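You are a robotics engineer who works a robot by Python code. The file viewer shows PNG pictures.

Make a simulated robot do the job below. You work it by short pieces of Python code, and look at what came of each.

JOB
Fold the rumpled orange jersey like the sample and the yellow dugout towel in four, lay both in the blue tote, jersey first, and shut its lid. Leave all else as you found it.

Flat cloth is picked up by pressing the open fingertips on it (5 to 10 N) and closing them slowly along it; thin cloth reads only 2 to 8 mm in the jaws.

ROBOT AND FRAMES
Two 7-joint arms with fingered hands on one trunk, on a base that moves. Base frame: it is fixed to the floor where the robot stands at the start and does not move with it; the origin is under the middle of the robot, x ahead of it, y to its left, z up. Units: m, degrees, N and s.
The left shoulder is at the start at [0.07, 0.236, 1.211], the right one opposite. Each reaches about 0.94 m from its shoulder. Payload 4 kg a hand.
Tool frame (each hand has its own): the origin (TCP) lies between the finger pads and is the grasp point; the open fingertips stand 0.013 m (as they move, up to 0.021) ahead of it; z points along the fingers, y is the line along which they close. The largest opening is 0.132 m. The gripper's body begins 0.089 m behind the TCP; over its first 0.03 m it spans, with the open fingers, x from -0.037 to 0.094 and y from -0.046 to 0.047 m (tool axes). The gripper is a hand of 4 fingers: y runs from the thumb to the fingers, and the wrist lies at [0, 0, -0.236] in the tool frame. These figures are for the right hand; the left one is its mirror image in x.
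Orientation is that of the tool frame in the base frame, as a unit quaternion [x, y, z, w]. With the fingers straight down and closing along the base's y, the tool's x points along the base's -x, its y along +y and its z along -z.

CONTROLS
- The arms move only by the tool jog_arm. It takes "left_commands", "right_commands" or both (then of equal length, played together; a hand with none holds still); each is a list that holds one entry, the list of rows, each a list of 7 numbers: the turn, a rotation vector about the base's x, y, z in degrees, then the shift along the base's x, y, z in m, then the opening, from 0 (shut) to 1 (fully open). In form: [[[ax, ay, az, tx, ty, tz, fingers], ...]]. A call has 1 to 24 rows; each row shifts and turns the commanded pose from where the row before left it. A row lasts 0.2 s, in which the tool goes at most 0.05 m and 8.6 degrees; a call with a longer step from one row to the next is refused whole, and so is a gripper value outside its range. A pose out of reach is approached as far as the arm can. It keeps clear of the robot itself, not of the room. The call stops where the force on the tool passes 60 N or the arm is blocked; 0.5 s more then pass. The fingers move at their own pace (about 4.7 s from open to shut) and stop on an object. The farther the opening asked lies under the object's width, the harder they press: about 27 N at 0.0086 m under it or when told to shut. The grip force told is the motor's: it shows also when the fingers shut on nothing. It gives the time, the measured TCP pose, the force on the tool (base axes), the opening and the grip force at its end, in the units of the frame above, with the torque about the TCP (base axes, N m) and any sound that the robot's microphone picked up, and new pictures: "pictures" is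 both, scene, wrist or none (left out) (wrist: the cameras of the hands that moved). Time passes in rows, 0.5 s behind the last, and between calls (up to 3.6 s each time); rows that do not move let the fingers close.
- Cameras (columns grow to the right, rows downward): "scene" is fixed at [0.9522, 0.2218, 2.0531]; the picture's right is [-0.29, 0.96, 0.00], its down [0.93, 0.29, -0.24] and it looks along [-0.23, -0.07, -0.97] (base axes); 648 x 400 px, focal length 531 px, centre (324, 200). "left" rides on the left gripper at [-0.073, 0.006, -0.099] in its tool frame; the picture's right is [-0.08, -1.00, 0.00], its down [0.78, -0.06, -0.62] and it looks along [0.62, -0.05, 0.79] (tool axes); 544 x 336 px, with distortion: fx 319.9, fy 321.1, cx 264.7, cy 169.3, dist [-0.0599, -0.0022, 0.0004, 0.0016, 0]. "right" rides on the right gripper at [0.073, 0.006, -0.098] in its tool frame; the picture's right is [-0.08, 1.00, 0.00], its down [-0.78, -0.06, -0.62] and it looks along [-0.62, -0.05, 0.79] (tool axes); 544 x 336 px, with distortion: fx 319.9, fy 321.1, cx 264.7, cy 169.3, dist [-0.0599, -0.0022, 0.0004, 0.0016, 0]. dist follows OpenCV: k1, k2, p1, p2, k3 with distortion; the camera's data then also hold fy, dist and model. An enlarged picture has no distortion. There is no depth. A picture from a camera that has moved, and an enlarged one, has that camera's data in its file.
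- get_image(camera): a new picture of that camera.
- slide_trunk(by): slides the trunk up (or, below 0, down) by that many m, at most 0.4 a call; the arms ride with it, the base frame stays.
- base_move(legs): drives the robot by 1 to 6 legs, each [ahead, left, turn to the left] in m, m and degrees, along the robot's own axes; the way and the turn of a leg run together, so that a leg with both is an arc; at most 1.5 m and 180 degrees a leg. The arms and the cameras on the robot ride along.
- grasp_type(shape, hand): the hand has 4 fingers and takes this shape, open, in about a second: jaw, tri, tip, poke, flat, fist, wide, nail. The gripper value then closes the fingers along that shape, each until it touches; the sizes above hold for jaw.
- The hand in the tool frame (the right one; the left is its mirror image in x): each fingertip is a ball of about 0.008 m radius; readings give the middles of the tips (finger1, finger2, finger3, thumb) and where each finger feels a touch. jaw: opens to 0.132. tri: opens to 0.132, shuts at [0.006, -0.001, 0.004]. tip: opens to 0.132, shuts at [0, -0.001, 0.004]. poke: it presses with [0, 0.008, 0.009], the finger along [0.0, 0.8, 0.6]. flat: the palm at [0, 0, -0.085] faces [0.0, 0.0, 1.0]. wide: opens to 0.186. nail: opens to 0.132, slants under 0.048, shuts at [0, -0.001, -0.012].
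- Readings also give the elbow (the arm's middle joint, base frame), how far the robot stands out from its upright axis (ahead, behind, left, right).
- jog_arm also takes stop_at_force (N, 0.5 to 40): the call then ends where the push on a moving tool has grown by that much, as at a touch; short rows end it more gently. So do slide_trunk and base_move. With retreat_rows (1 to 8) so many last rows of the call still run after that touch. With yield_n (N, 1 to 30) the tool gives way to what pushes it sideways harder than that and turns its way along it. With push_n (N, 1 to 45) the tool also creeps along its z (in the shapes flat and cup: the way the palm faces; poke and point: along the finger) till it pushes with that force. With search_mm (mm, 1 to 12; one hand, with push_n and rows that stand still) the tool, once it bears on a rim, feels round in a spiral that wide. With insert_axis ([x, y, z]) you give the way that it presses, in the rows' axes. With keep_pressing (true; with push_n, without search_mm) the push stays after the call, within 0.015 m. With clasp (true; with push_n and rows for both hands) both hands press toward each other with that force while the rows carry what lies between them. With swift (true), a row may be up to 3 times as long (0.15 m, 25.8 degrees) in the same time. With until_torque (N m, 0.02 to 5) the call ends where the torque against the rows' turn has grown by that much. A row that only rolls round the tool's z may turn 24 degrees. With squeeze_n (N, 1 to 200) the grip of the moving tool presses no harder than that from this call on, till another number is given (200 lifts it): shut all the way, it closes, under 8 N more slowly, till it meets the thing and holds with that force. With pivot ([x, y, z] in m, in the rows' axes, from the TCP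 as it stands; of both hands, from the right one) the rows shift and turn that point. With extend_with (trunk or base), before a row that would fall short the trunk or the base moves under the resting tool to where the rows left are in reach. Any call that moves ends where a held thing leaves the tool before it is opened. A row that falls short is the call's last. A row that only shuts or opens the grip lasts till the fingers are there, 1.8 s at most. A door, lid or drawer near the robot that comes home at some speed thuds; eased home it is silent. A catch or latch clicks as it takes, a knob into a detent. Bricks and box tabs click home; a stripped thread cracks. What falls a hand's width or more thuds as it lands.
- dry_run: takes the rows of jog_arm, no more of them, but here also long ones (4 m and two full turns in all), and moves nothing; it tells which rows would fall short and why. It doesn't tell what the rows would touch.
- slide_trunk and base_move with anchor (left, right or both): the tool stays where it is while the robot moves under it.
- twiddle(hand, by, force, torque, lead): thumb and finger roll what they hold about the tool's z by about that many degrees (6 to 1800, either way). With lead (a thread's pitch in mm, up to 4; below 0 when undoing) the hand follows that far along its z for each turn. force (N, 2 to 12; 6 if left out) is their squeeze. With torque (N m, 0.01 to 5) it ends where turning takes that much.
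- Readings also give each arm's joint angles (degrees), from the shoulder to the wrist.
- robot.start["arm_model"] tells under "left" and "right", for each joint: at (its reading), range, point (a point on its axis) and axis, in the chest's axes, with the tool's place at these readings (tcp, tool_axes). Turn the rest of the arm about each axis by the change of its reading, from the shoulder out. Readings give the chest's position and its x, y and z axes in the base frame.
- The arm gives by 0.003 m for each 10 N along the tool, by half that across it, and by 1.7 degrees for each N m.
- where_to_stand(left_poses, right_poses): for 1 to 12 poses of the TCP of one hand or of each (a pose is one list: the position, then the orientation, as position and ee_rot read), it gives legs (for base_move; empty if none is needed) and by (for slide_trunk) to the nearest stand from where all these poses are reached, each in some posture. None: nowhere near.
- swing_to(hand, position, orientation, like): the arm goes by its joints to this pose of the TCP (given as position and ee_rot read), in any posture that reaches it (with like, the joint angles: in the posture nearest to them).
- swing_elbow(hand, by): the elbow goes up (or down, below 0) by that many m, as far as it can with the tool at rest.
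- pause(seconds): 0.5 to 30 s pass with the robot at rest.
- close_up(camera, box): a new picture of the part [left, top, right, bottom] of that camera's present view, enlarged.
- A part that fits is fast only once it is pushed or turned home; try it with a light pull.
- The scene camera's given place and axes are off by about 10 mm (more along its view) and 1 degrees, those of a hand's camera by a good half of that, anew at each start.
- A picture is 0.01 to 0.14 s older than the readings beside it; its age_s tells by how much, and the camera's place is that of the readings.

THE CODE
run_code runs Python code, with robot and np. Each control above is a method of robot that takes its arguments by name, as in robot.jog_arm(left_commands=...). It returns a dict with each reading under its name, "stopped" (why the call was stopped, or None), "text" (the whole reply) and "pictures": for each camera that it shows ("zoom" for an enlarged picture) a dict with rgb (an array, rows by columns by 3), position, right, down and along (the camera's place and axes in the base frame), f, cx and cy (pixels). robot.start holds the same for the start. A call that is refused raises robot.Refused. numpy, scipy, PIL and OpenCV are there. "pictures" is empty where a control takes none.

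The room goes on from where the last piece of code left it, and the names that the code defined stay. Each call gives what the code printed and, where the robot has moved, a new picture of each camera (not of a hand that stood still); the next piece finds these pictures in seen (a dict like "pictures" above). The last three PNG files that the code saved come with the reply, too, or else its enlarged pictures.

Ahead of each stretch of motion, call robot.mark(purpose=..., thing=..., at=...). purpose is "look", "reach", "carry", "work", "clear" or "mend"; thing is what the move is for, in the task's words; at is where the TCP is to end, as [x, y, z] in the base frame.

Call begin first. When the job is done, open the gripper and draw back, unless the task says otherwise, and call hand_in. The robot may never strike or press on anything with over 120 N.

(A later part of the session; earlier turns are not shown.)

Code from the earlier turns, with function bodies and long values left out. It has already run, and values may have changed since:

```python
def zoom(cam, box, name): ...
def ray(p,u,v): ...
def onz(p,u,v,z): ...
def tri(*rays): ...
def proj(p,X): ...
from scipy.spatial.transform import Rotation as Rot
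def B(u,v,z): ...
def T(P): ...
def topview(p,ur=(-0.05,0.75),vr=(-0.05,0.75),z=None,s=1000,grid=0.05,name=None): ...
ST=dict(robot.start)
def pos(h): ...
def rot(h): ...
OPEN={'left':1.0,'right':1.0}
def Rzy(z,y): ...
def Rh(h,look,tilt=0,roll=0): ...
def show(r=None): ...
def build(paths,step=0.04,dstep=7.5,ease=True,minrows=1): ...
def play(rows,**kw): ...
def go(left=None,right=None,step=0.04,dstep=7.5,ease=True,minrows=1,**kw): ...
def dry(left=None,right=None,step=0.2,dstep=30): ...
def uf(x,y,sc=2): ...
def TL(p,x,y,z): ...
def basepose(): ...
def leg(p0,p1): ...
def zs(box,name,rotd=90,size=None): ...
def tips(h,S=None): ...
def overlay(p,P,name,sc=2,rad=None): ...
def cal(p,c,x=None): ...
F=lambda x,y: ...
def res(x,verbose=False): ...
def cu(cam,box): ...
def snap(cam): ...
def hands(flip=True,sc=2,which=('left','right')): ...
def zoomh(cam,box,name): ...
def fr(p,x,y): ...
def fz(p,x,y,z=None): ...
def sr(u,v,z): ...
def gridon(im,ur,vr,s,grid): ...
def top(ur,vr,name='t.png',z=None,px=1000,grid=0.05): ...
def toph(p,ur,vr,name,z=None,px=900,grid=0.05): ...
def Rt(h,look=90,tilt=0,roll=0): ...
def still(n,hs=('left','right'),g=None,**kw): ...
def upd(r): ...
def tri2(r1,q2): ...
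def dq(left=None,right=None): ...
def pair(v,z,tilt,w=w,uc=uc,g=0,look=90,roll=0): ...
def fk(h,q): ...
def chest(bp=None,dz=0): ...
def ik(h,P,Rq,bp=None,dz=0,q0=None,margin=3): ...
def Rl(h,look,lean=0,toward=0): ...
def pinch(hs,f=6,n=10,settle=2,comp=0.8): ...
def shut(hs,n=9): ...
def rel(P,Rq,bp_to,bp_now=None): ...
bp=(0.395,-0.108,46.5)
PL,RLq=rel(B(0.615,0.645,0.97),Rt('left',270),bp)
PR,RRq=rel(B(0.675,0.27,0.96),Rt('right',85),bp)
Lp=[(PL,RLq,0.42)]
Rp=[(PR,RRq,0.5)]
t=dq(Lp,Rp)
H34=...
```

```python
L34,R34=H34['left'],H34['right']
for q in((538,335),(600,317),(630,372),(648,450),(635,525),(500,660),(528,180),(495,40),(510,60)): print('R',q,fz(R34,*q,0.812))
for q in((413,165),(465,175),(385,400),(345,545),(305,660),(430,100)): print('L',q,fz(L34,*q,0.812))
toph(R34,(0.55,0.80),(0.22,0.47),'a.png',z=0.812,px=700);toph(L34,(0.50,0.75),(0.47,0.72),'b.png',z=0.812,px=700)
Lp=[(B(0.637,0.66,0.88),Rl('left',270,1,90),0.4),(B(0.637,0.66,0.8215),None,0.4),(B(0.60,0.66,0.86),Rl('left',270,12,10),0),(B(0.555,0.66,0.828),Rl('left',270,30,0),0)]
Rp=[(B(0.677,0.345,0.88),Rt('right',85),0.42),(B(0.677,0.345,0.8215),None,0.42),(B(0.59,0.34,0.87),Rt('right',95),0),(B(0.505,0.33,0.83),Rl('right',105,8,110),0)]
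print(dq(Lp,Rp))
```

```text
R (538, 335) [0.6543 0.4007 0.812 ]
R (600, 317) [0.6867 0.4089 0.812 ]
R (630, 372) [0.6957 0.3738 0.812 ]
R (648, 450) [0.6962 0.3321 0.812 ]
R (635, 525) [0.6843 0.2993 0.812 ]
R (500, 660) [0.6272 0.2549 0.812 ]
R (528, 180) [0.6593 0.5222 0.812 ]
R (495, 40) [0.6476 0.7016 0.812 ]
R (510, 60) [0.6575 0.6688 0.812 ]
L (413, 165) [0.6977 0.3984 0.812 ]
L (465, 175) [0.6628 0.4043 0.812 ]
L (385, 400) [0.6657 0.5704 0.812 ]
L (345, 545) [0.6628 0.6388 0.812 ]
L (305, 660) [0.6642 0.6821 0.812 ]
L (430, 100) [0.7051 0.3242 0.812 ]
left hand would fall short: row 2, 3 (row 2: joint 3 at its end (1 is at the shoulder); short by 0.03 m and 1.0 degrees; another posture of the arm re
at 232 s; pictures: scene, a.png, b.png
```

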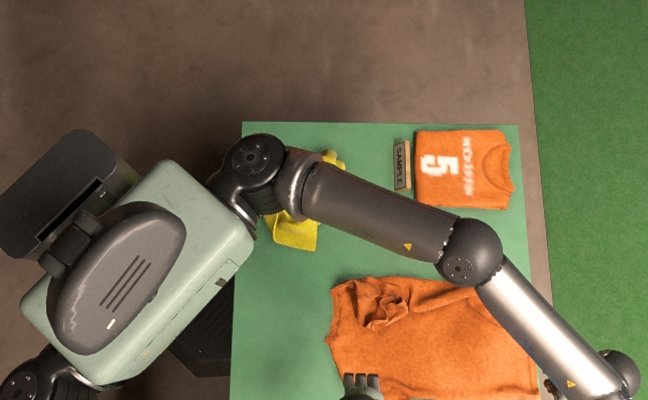

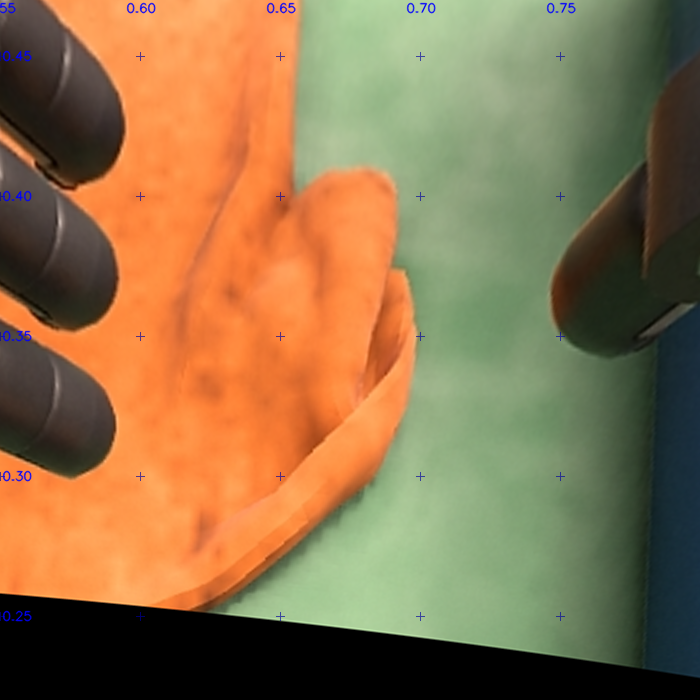

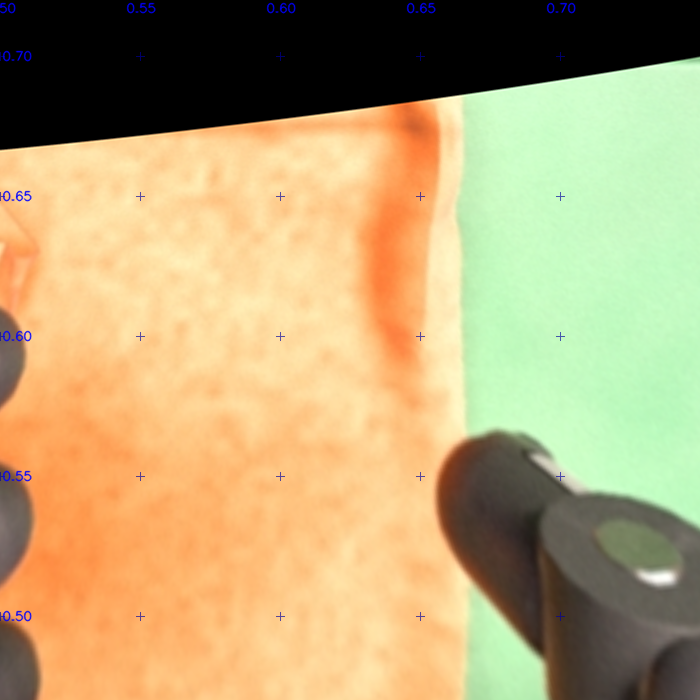

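```python
robot.mark(purpose='reach',thing='orange jersey, right side',at=B(0.677,0.345,0.82).tolist())
r=upd(robot.base_move(legs=[leg(basepose(),(0.408,-0.085,46.5))]));print(basepose())
Lp=[(B(0.645,0.66,0.88),Rl('left',270,1,90),0.36),(B(0.645,0.66,0.8215),None,0.36),(B(0.60,0.66,0.86),Rl('left',270,12,10),0),(B(0.555,0.66,0.828),Rl('left',270,30,0),0)]
Rp=[(B(0.68,0.345,0.88),Rt('right',85),0.40),(B(0.68,0.345,0.8215),None,0.40),(B(0.59,0.34,0.87),Rl('right',95,4,110),0),(B(0.505,0.33,0.83),Rl('right',105,10,110),0)]
t=dq(Lp,Rp);print(t)
t=dq(Lp[:2],Rp[:2]);print(t)
if 'every' in t:
    go(Lp[:2],Rp[:2],step=0.025);show();H35=hands()
```

```text
(np.float64(0.404933941958999), np.float64(-0.08612460161591719), np.float64(46.24800073934207))
every row is in reach
every row is in reach
L uvz [0.6442 0.6579 0.8226] F [0.2, -0.1, 0.3] open 0.0476 grip 0.0 q [94.2, 20.0, -131.1, 39.9, -64.5, 31.0, -110.1]
R uvz [0.6794 0.3443 0.8213] F [0.2, -0.2, 0.0] open 0.0524 grip 0.0 q [102.1, -11.0, -121.3, 78.9, -58.7, 17.8, 52.7]
t 235.9 stopped None base [0.9241, -0.0695, 62.5] trunk [-0.688, 0.252]
at 236 s; pictures: scene, right, left, left.png, right.png
```

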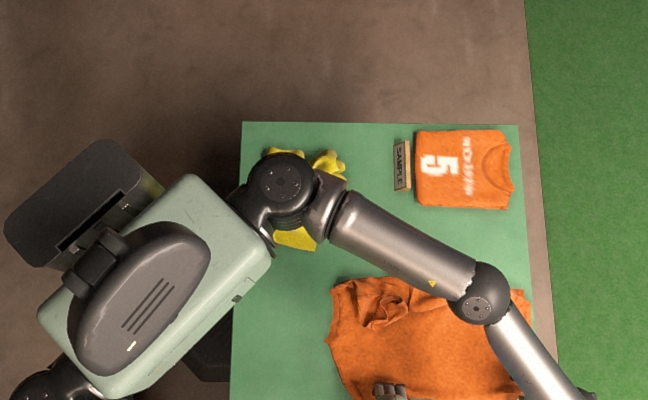

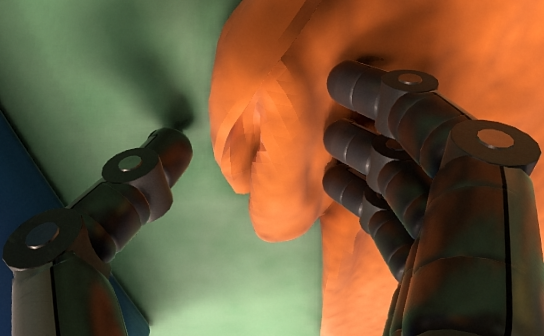

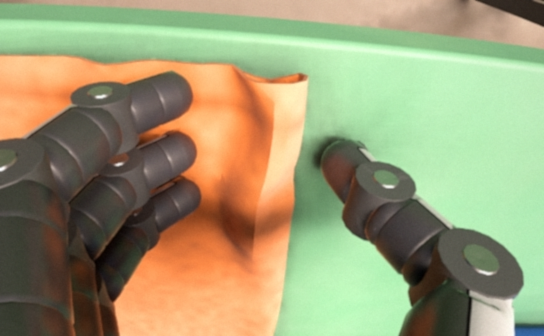

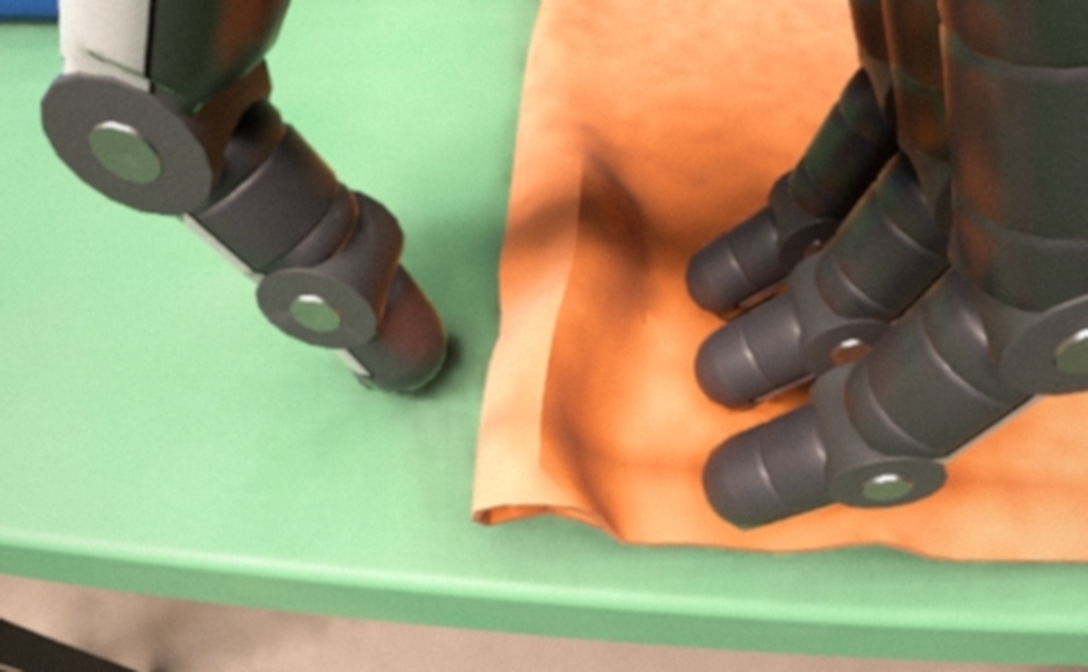

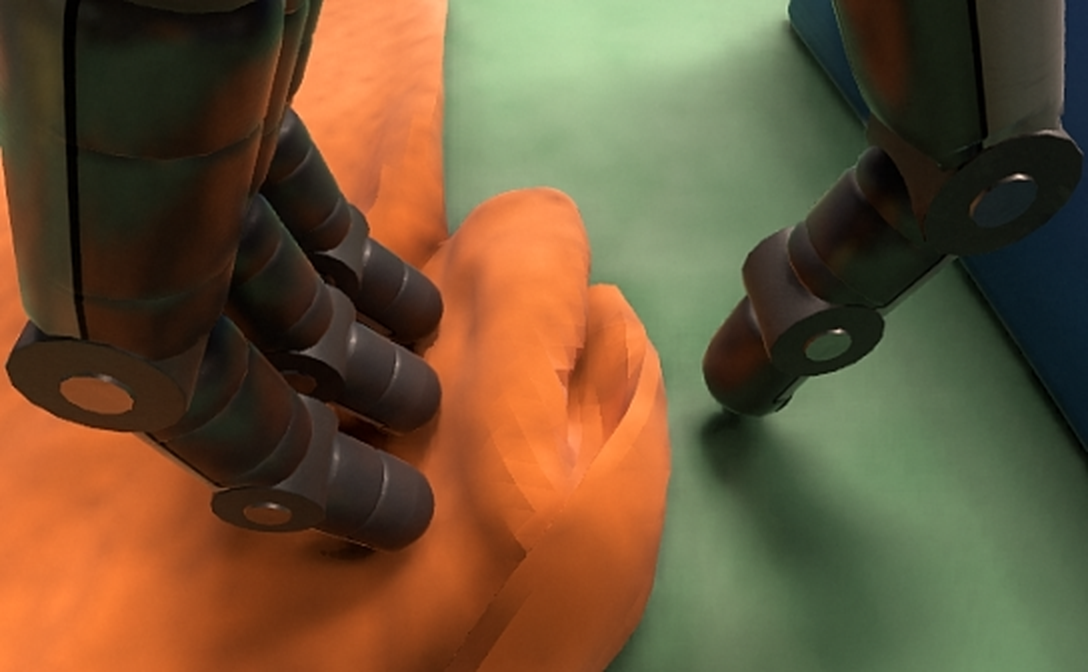

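```python
pinch(('left','right'),comp={'left':0.3,'right':0.5},n=11,f=5.5)
H36=hands()
top((0.3,0.67),(0.17,0.70),z=0.81,name='a.png',px=1000);
```

```text
L uvz [0.6363 0.6572 0.8213] F [-0.3, -0.2, 5.0] open 0.0 grip 24.7 q [94.4, 21.6, -130.5, 42.0, -64.3, 29.8, -109.9]
R uvz [0.6649 0.3463 0.8182] F [-1.3, -0.2, 6.8] open 0.0 grip 12.1 q [101.3, -12.4, -120.8, 78.2, -58.9, 17.3, 53.5]
t 239.4 stopped None base [0.9241, -0.0695, 62.5] trunk [-0.688, 0.252]
left [[-0.0228, 0.0024, 0.0066], [-0.0004, 0.0091, 0.0058], [0.0224, 0.0027, 0.0047], [0.0003, -0.0113, 0.0049]] None
right [[0.0226, 0.0026, 0.0059], [-0.0002, 0.0126, 0.0051], [-0.0238, 0.0051, 0.0065], [-0.0005, -0.011, 0.005]] None
at 240 s; pictures: scene, right, left, left.png, right.png, a.png
```

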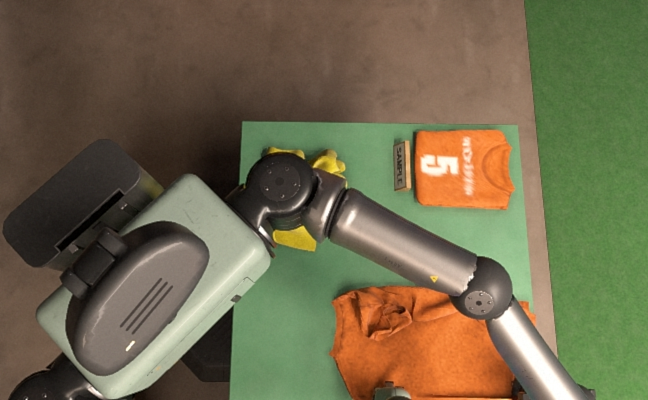

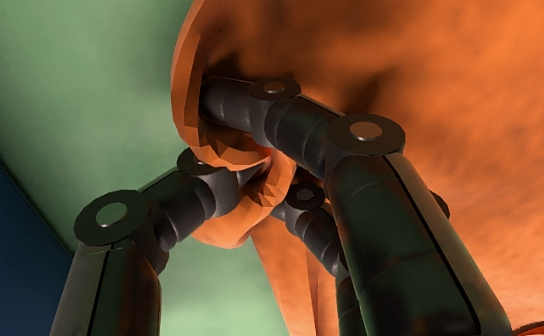

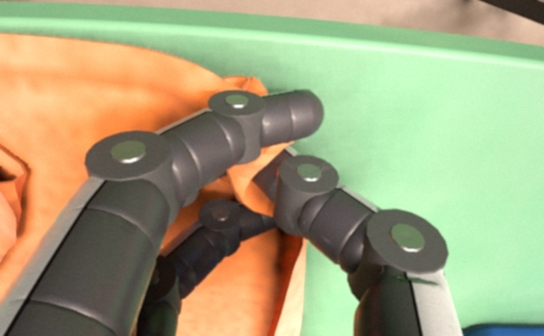

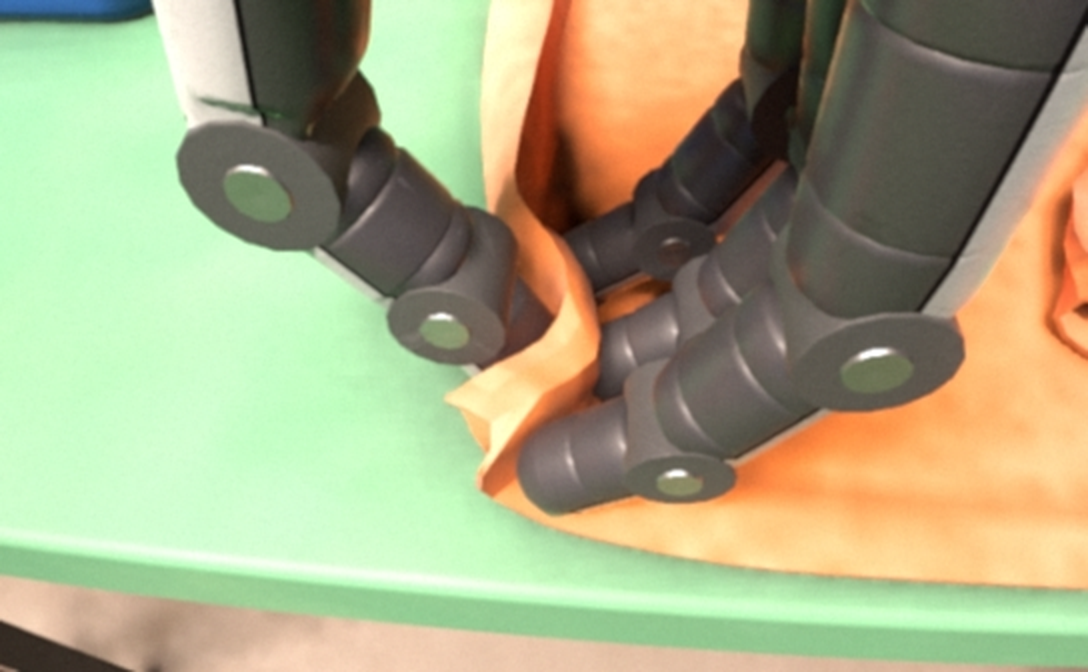

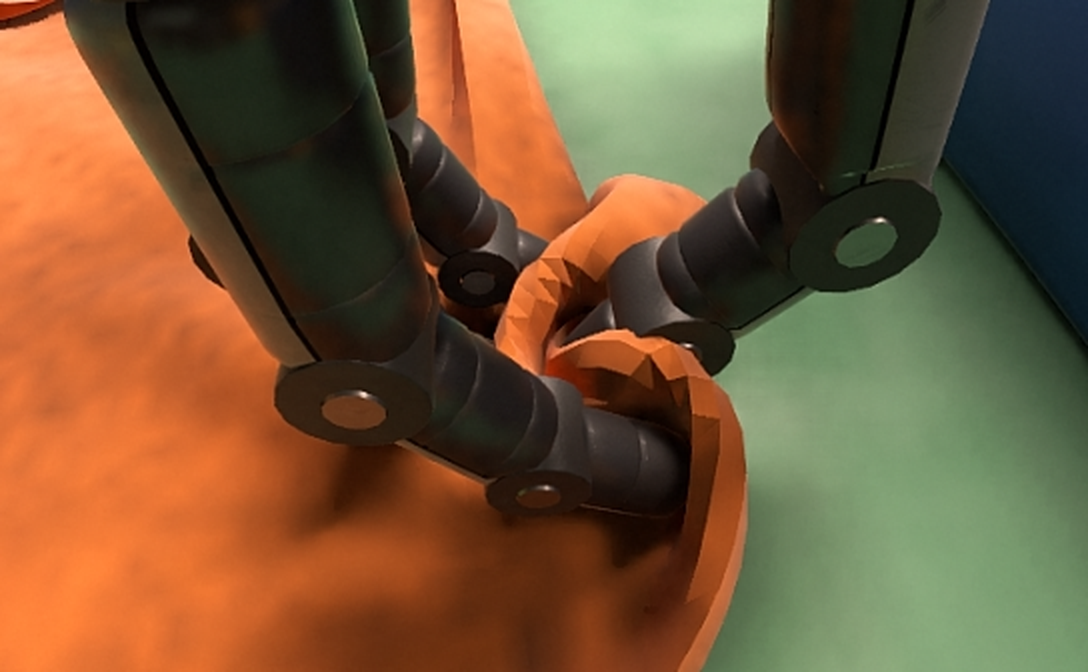

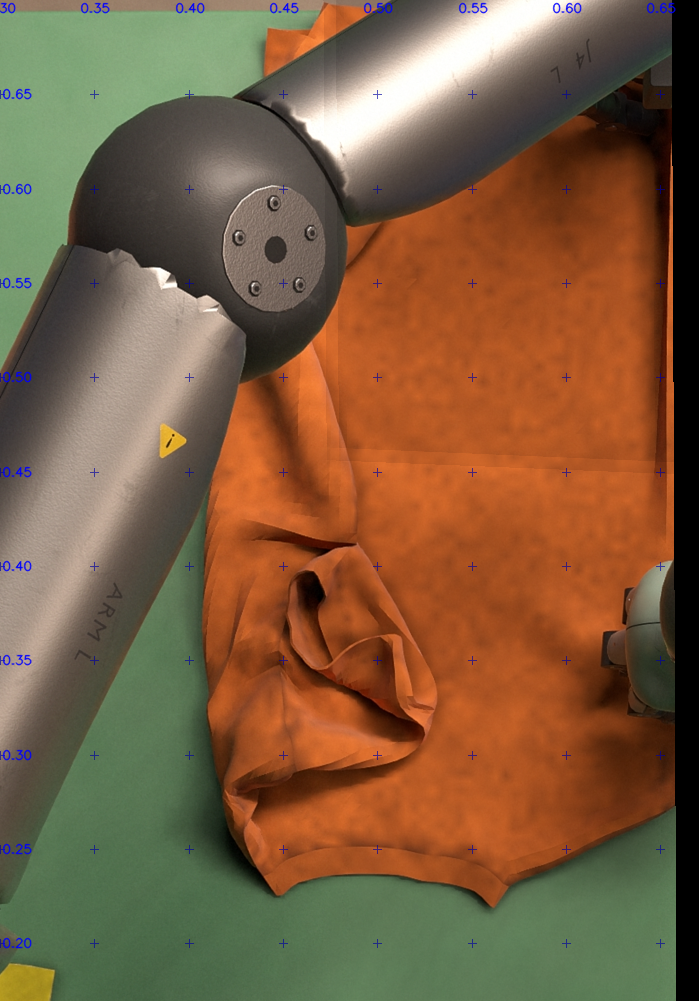

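```python
Lp=[(B(0.634,0.66,0.84),Rl('left',270,8,5),0),(B(0.618,0.66,0.85),Rl('left',270,20,0),0),(B(0.603,0.66,0.843),Rl('left',270,32,0),0),(B(0.594,0.66,0.829),Rl('left',270,40,0),0)]
Rp=[(B(0.652,0.344,0.85),Rt('right',88),0),(B(0.61,0.34,0.868),Rt('right',93),0),(B(0.568,0.336,0.856),Rl('right',98,4,20),0),(B(0.546,0.333,0.834),Rl('right',102,6,30),0)]
t=dq(Lp,Rp);print(t)
robot.mark(purpose='work',thing='orange jersey, right side',at=Rp[-1][0].tolist())
if 'every' in t:
    go(Lp,Rp,step=0.014,dstep=5);show()
    H37=hands()
    top((0.3,0.67),(0.17,0.70),z=0.81,name='a.png',px=1000);
```

```text
every row is in reach
L uvz [0.5947 0.6586 0.8296] F [0.1, -3.3, 5.7] open 0.0 grip 27.0 q [84.7, 63.2, -107.6, 77.8, -31.2, 20.7, -113.4]
R uvz [0.5471 0.333  0.8315] F [-0.1, 3.6, 0.3] open 0.0 grip 27.3 q [97.5, -23.3, -109.2, 80.9, -72.4, 4.6, 48.8]
t 243.4 stopped None base [0.9241, -0.0695, 62.5] trunk [-0.688, 0.252]
at 244 s; pictures: scene, right, left, left.png, right.png, a.png
```

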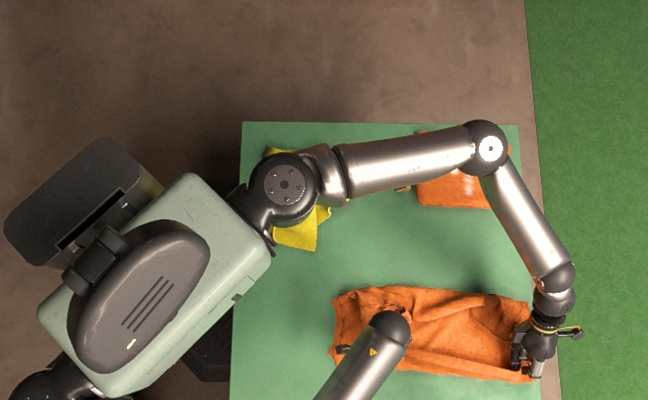

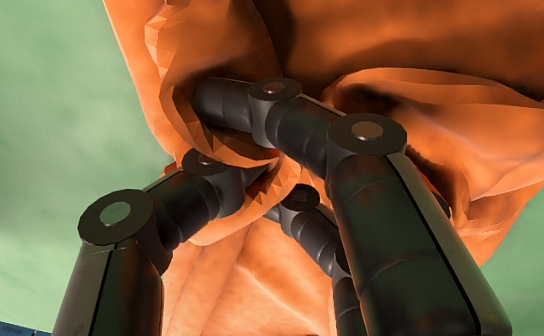

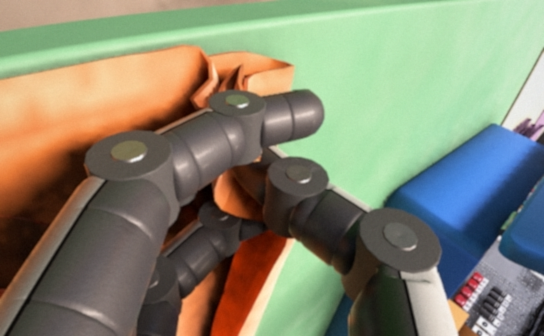

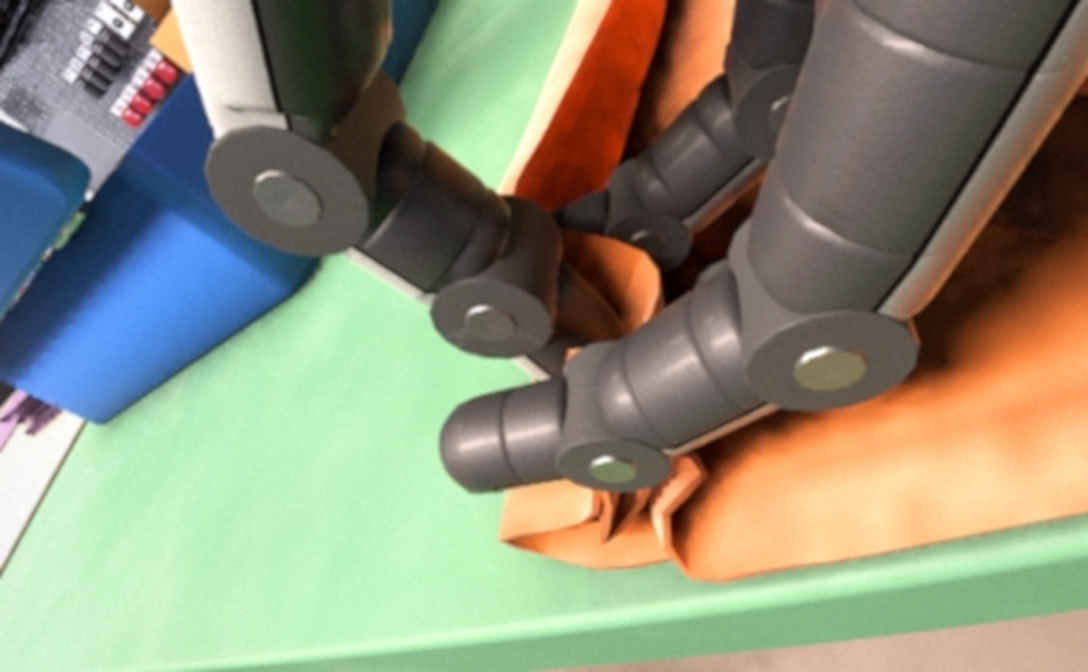

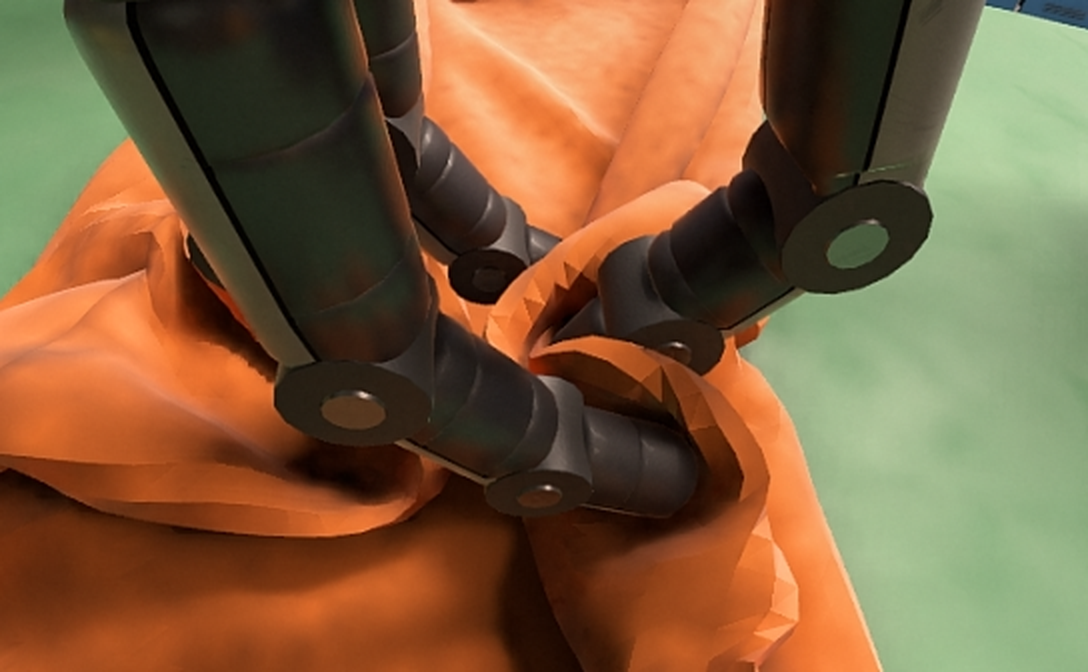

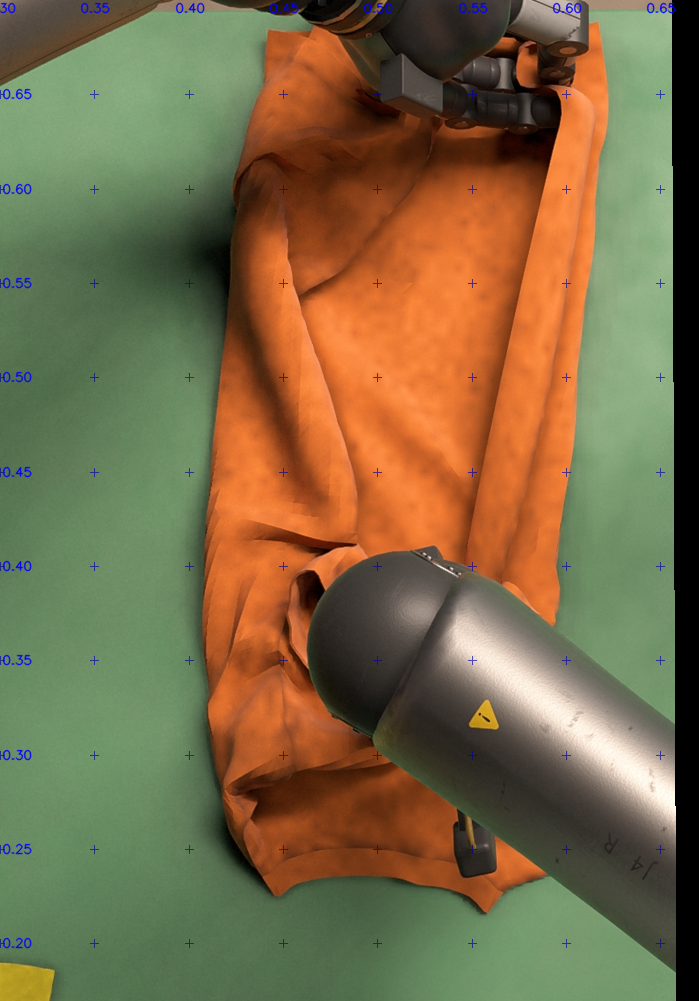

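```python
robot.mark(purpose='clear',thing='orange jersey, right side',at=B(0.55,0.33,0.90).tolist())
go([(B(0.592,0.655,0.832),Rl('left',270,36,0),0),(B(0.572,0.655,0.838),Rl('left',270,24,0),0.27)],[(B(0.547,0.339,0.833),None,0),(B(0.54,0.338,0.839),Rl('right',102,10,0),0.29)],step=0.004,minrows=9,ease=False);show()
Lp=[(B(0.555,0.655,0.885),Rl('left',265,15,0),0.34),(B(0.42,0.52,0.99),Rl('left',300,0,0),0.42)]
Rp=[(B(0.538,0.336,0.89),Rl('right',102,10,0),0.36),(B(0.70,0.22,0.97),Rl('right',130,0,0),0.42)]
t=dq(Lp,Rp);print(t)
go(Lp,Rp,step=0.03);show()
H38=hands()
top((0.3,0.67),(0.17,0.70),z=0.81,name='a.png',px=1000);
```

```text
L uvz [0.5802 0.6551 0.8333] F [-0.3, -0.3, 0.6] open 0.0244 grip 0.1 q [91.6, 58.9, -110.6, 76.9, -45.9, 16.8, -111.9]
R uvz [0.547  0.3363 0.8348] F [-0.1, 0.1, -0.1] open 0.027 grip 0.1 q [89.3, -23.3, -100.6, 75.3, -84.0, -3.9, 42.9]
t 246.4 stopped None base [0.9241, -0.0695, 62.5] trunk [-0.688, 0.252]
right hand would fall short: row 1, 2 (row 1: joint 2, 5 at its end (1 is at the shoulder); short by 0.009 m and 1.0 degrees; another posture of the a
L uvz [0.574  0.6558 0.848 ] F [-0.5, 0.0, 0.4] open 0.0378 grip 0.1 q [95.2, 57.8, -111.6, 76.6, -51.2, 16.9, -113.5]
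R uvz [0.5466 0.3358 0.8432] F [0.1, 0.0, -0.2] open 0.0404 grip 0.0 q [91.1, -23.2, -100.3, 76.4, -84.0, -2.3, 43.8]
t 247.3 stopped None base [0.9241, -0.0695, 62.5] trunk [-0.688, 0.252]
at 247 s; pictures: scene, right, left, left.png, right.png, a.png
```

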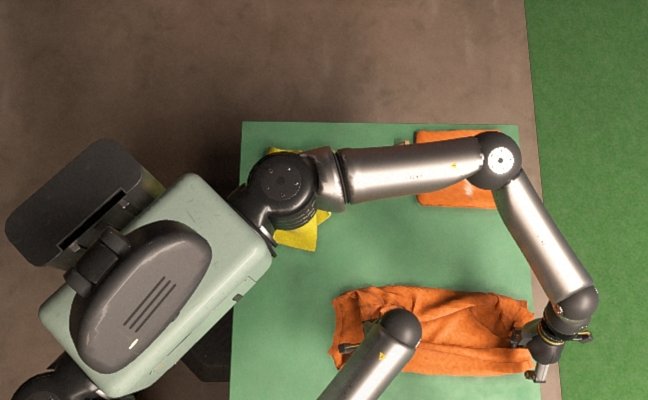

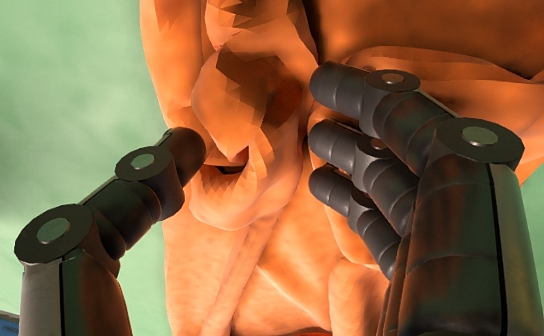

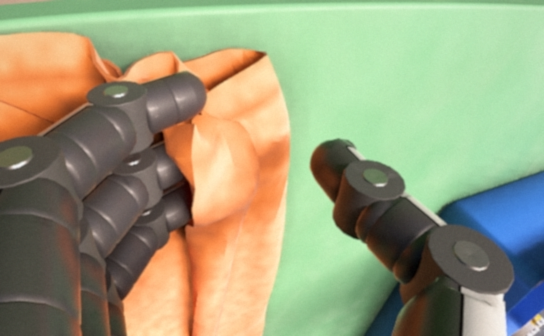

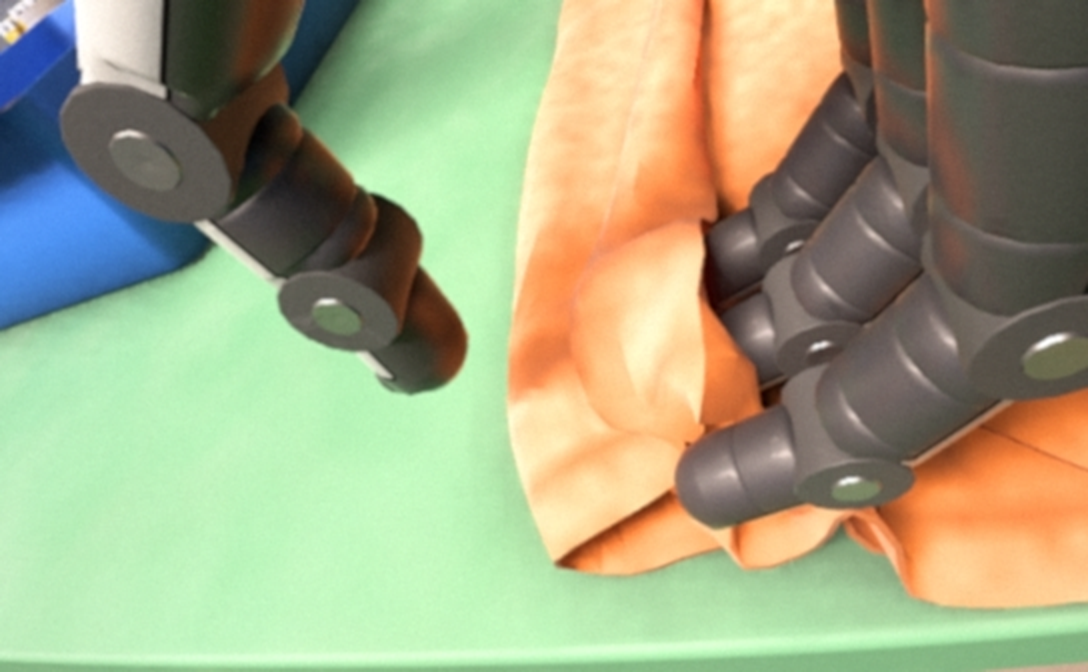

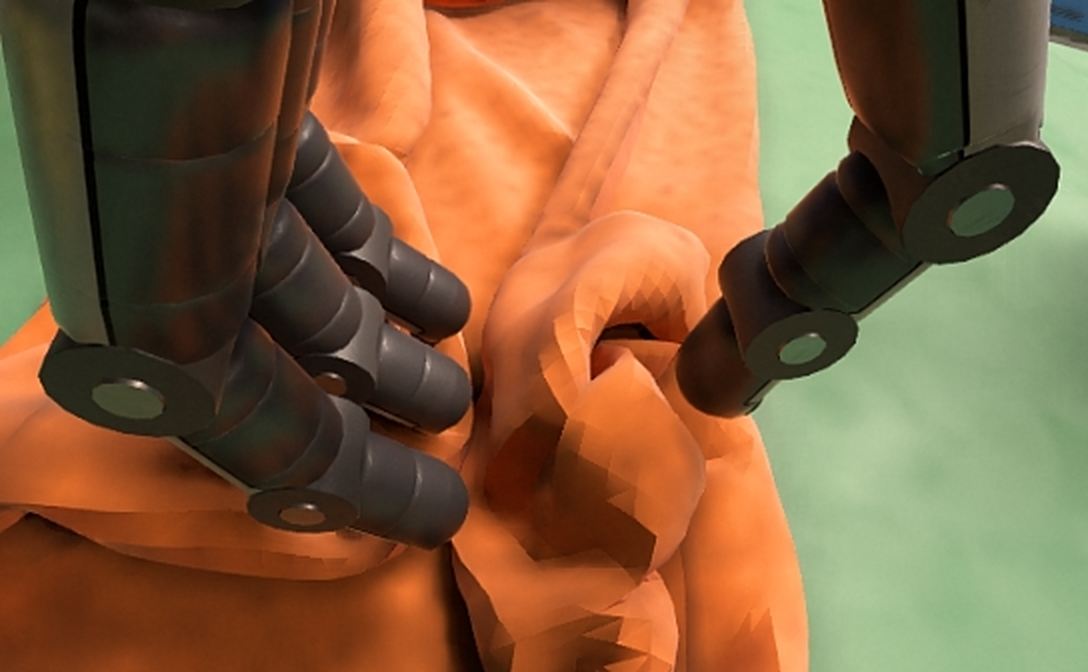

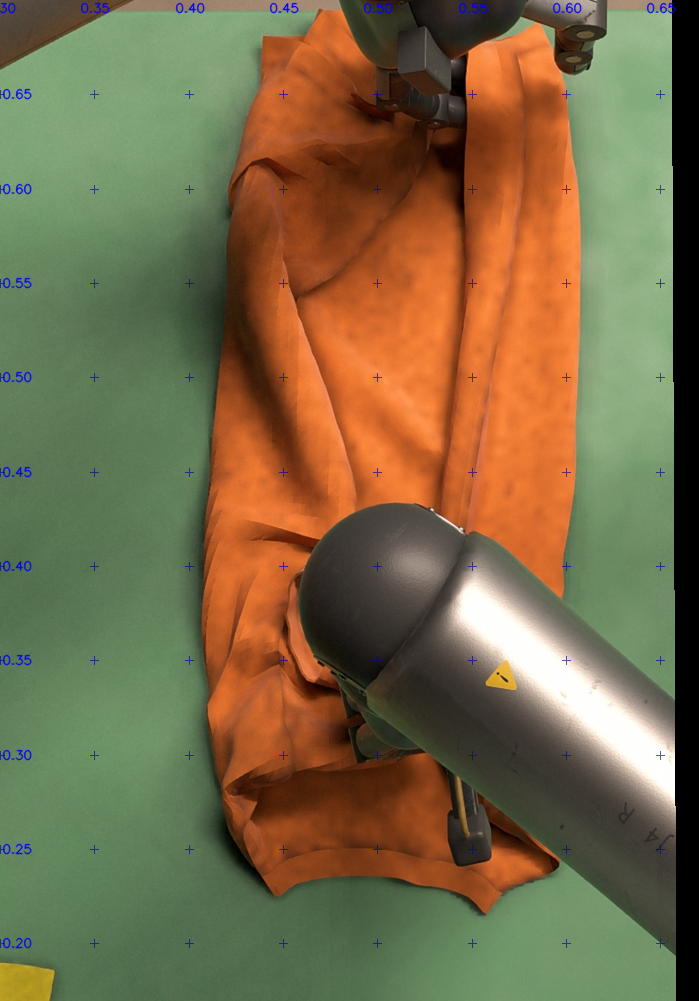

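```python
print(ST['text'].split('\n')[-1])
def play(rows,**kw):
    N=len(next(iter(rows.values())));k=int(np.ceil(N/24));sz=int(np.ceil(N/k));r=None
    for i in range(0,N,sz):
        a={h+'_commands':[v[i:i+sz]] for h,v in rows.items()}
        r=upd(robot.jog_arm(**a,**kw))
        for h,v in rows.items(): OPEN[h]=v[i:i+sz][-1][6]
        if r['stopped']: print('STOPPED',r['stopped']);break
        if 'short' in r['text']: print('SHORT',[l for l in r['text'].split('\n') if 'short' in l]);break
    return r
Lp=[(B(0.558,0.655,0.852),Rl('left',270,24,0),0.36),(B(0.55,0.655,0.90),Rl('left',272,18,0),0.4),(B(0.40,0.52,0.99),Rl('left',320,0,0),0.42)]
Rp=[(B(0.548,0.336,0.865),Rl('right',102,3,60),0.36),(B(0.556,0.333,0.91),Rl('right',104,3,90),0.4),(B(0.70,0.22,0.97),Rl('right',130,0,0),0.42)]
t=dq(Lp,Rp);print(t)
if 'every' in t:
    go(Lp,Rp,step=0.03);show()
    H38=hands()
    top((0.3,0.67),(0.17,0.70),z=0.81,name='a.png',px=1000);
```

```text
chest axes: [[0.4639, 0.8859, -0.0039], [-0.8859, 0.4638, -0.0029], [-0.0007, 0.0048, 1.0]]
every row is in reach
L uvz [0.3992 0.5204 0.9896] F [0.3, 0.5, 0.1] open 0.0544 grip 0.2 q [147.5, 67.3, -143.2, 114.9, -84.0, 18.1, -47.1]
R uvz [0.6998 0.2197 0.9708] F [0.0, 0.0, 0.1] open 0.0548 grip 0.0 q [119.3, 11.6, -108.0, 113.8, -67.3, 21.4, 18.1]
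t 250.0 stopped None base [0.9241, -0.0695, 62.5] trunk [-0.688, 0.252]
at 250 s; pictures: scene, right, left, left.png, right.png, a.png
```

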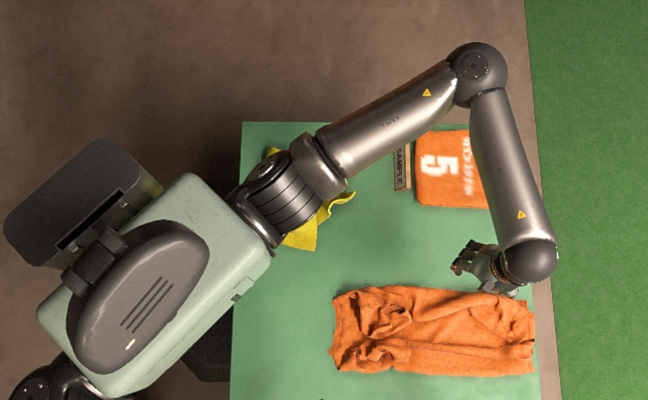

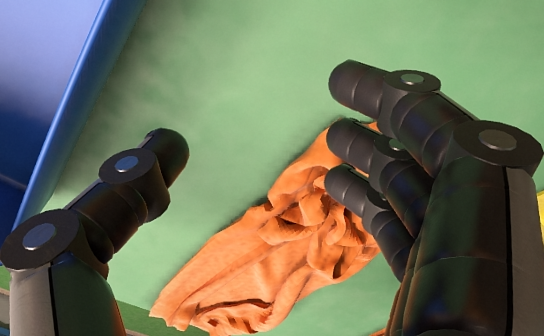

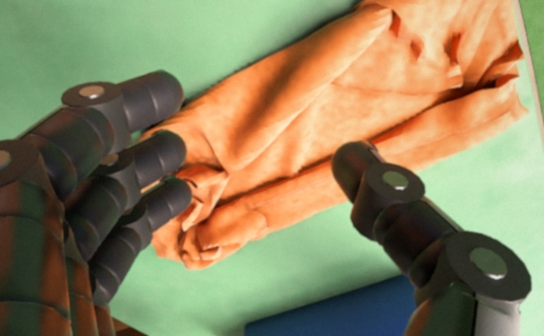

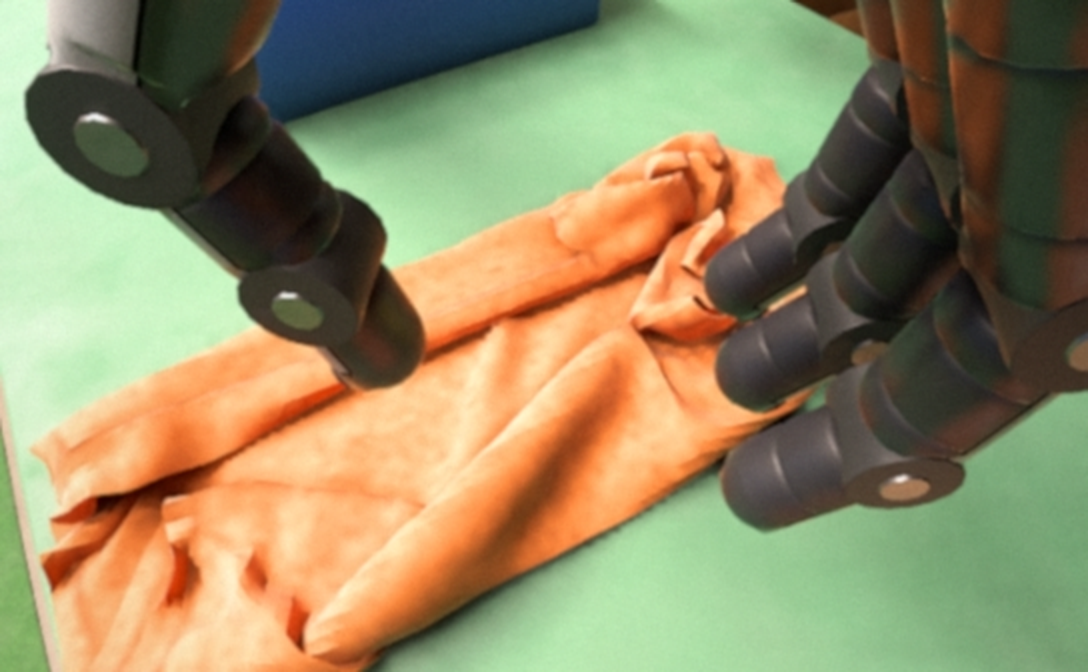

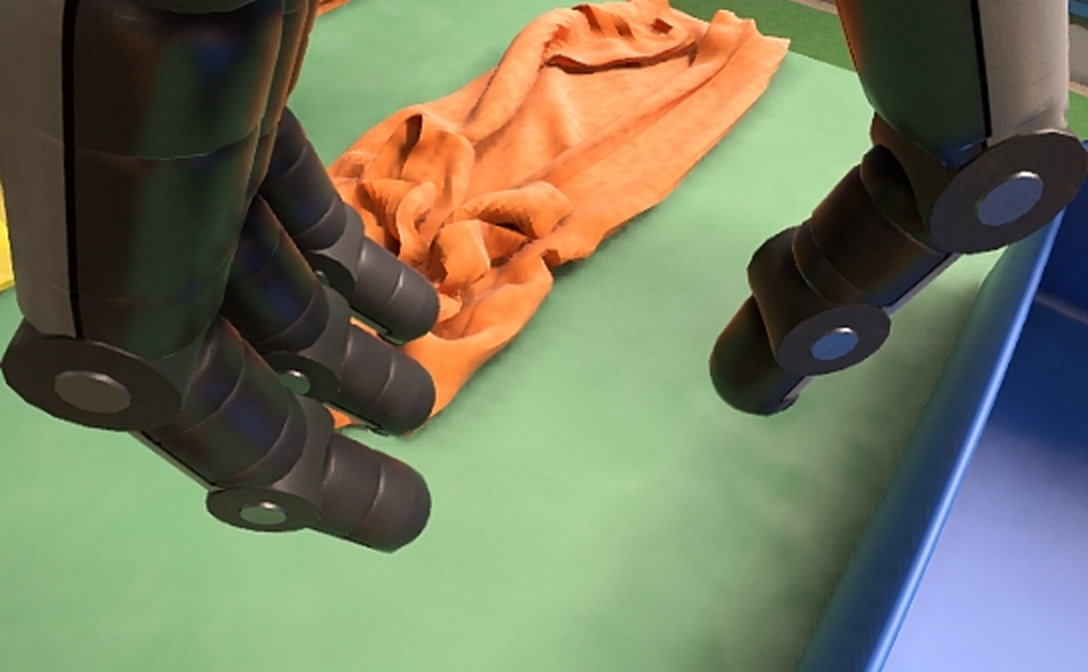

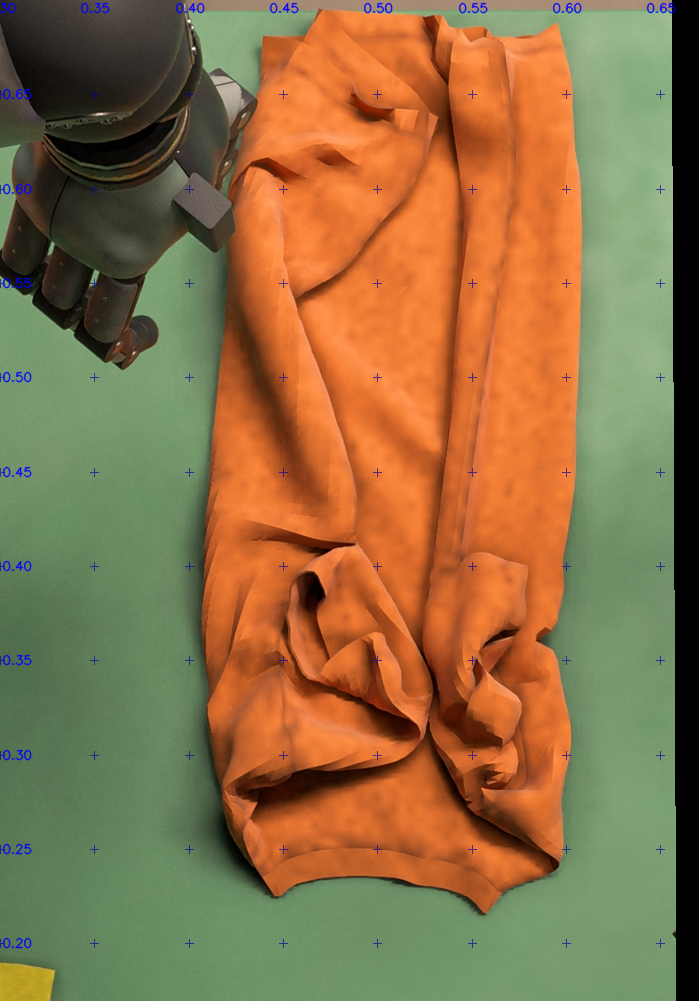

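```python
bp=(0.505,-0.125,90)
PL,RLq=rel(B(0.42,0.262,0.95),Rl('left',0,5,0),bp);PR,RRq=rel(B(0.595,0.258,0.95),Rl('right',180,5,180),bp)
Lp=[(PL,RLq,0.45)];Rp=[(PR,RRq,0.45)]
t=dq(Lp,Rp);print(t,T(PL),T(PR))
if 'every' in t:
    robot.mark(purpose='reach',thing='orange jersey, shoulders',at=B(0.42,0.262,0.95).tolist())
    go(Lp,Rp);show();print(ST['stands out'],T(ST['right_elbow']))
    r=upd(robot.base_move(legs=[leg(basepose(),bp)]));show();print(basepose(),T(ST['right_elbow']))
    H39=hands()
```

```text
every row is in reach [0.61100839 0.25203764 0.95      ] [0.7346517  0.12812909 0.95      ]
L uvz [0.6108 0.2525 0.9502] F [-0.1, 0.0, 0.4] open 0.0588 grip 0.0 q [122.9, 28.5, -115.5, 132.0, -59.9, 14.6, 11.9]
R uvz [0.7343 0.1277 0.9497] F [0.1, -0.3, 0.0] open 0.0588 grip 0.1 q [119.0, 30.3, -110.8, 132.9, -64.4, 13.1, 11.6]
t 253.1 stopped None base [0.9241, -0.0695, 62.5] trunk [-0.688, 0.252]
[0.46, 0.29, 0.45, 0.46] [ 0.92798376 -0.09881369  1.3511    ]
L uvz [0.4231 0.2606 0.9508] F [0.0, 0.0, 0.2] open 0.0588 grip 0.0 q [123.0, 28.5, -115.5, 131.9, -59.9, 14.6, 11.9]
R uvz [0.599  0.2553 0.9505] F [0.3, 0.0, -0.2] open 0.0588 grip 0.0 q [119.1, 30.4, -110.8, 133.0, -64.5, 13.2, 11.6]
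t 255.5 stopped None base [1.0361, -0.0762, 105.9] trunk [-0.688, 0.252]
(np.float64(0.5104313766348145), np.float64(-0.1240654934981862), np.float64(89.64800073934208)) [0.89605753 0.22402174 1.352     ]
at 256 s; pictures: scene, right, left, left.png, right.png
```

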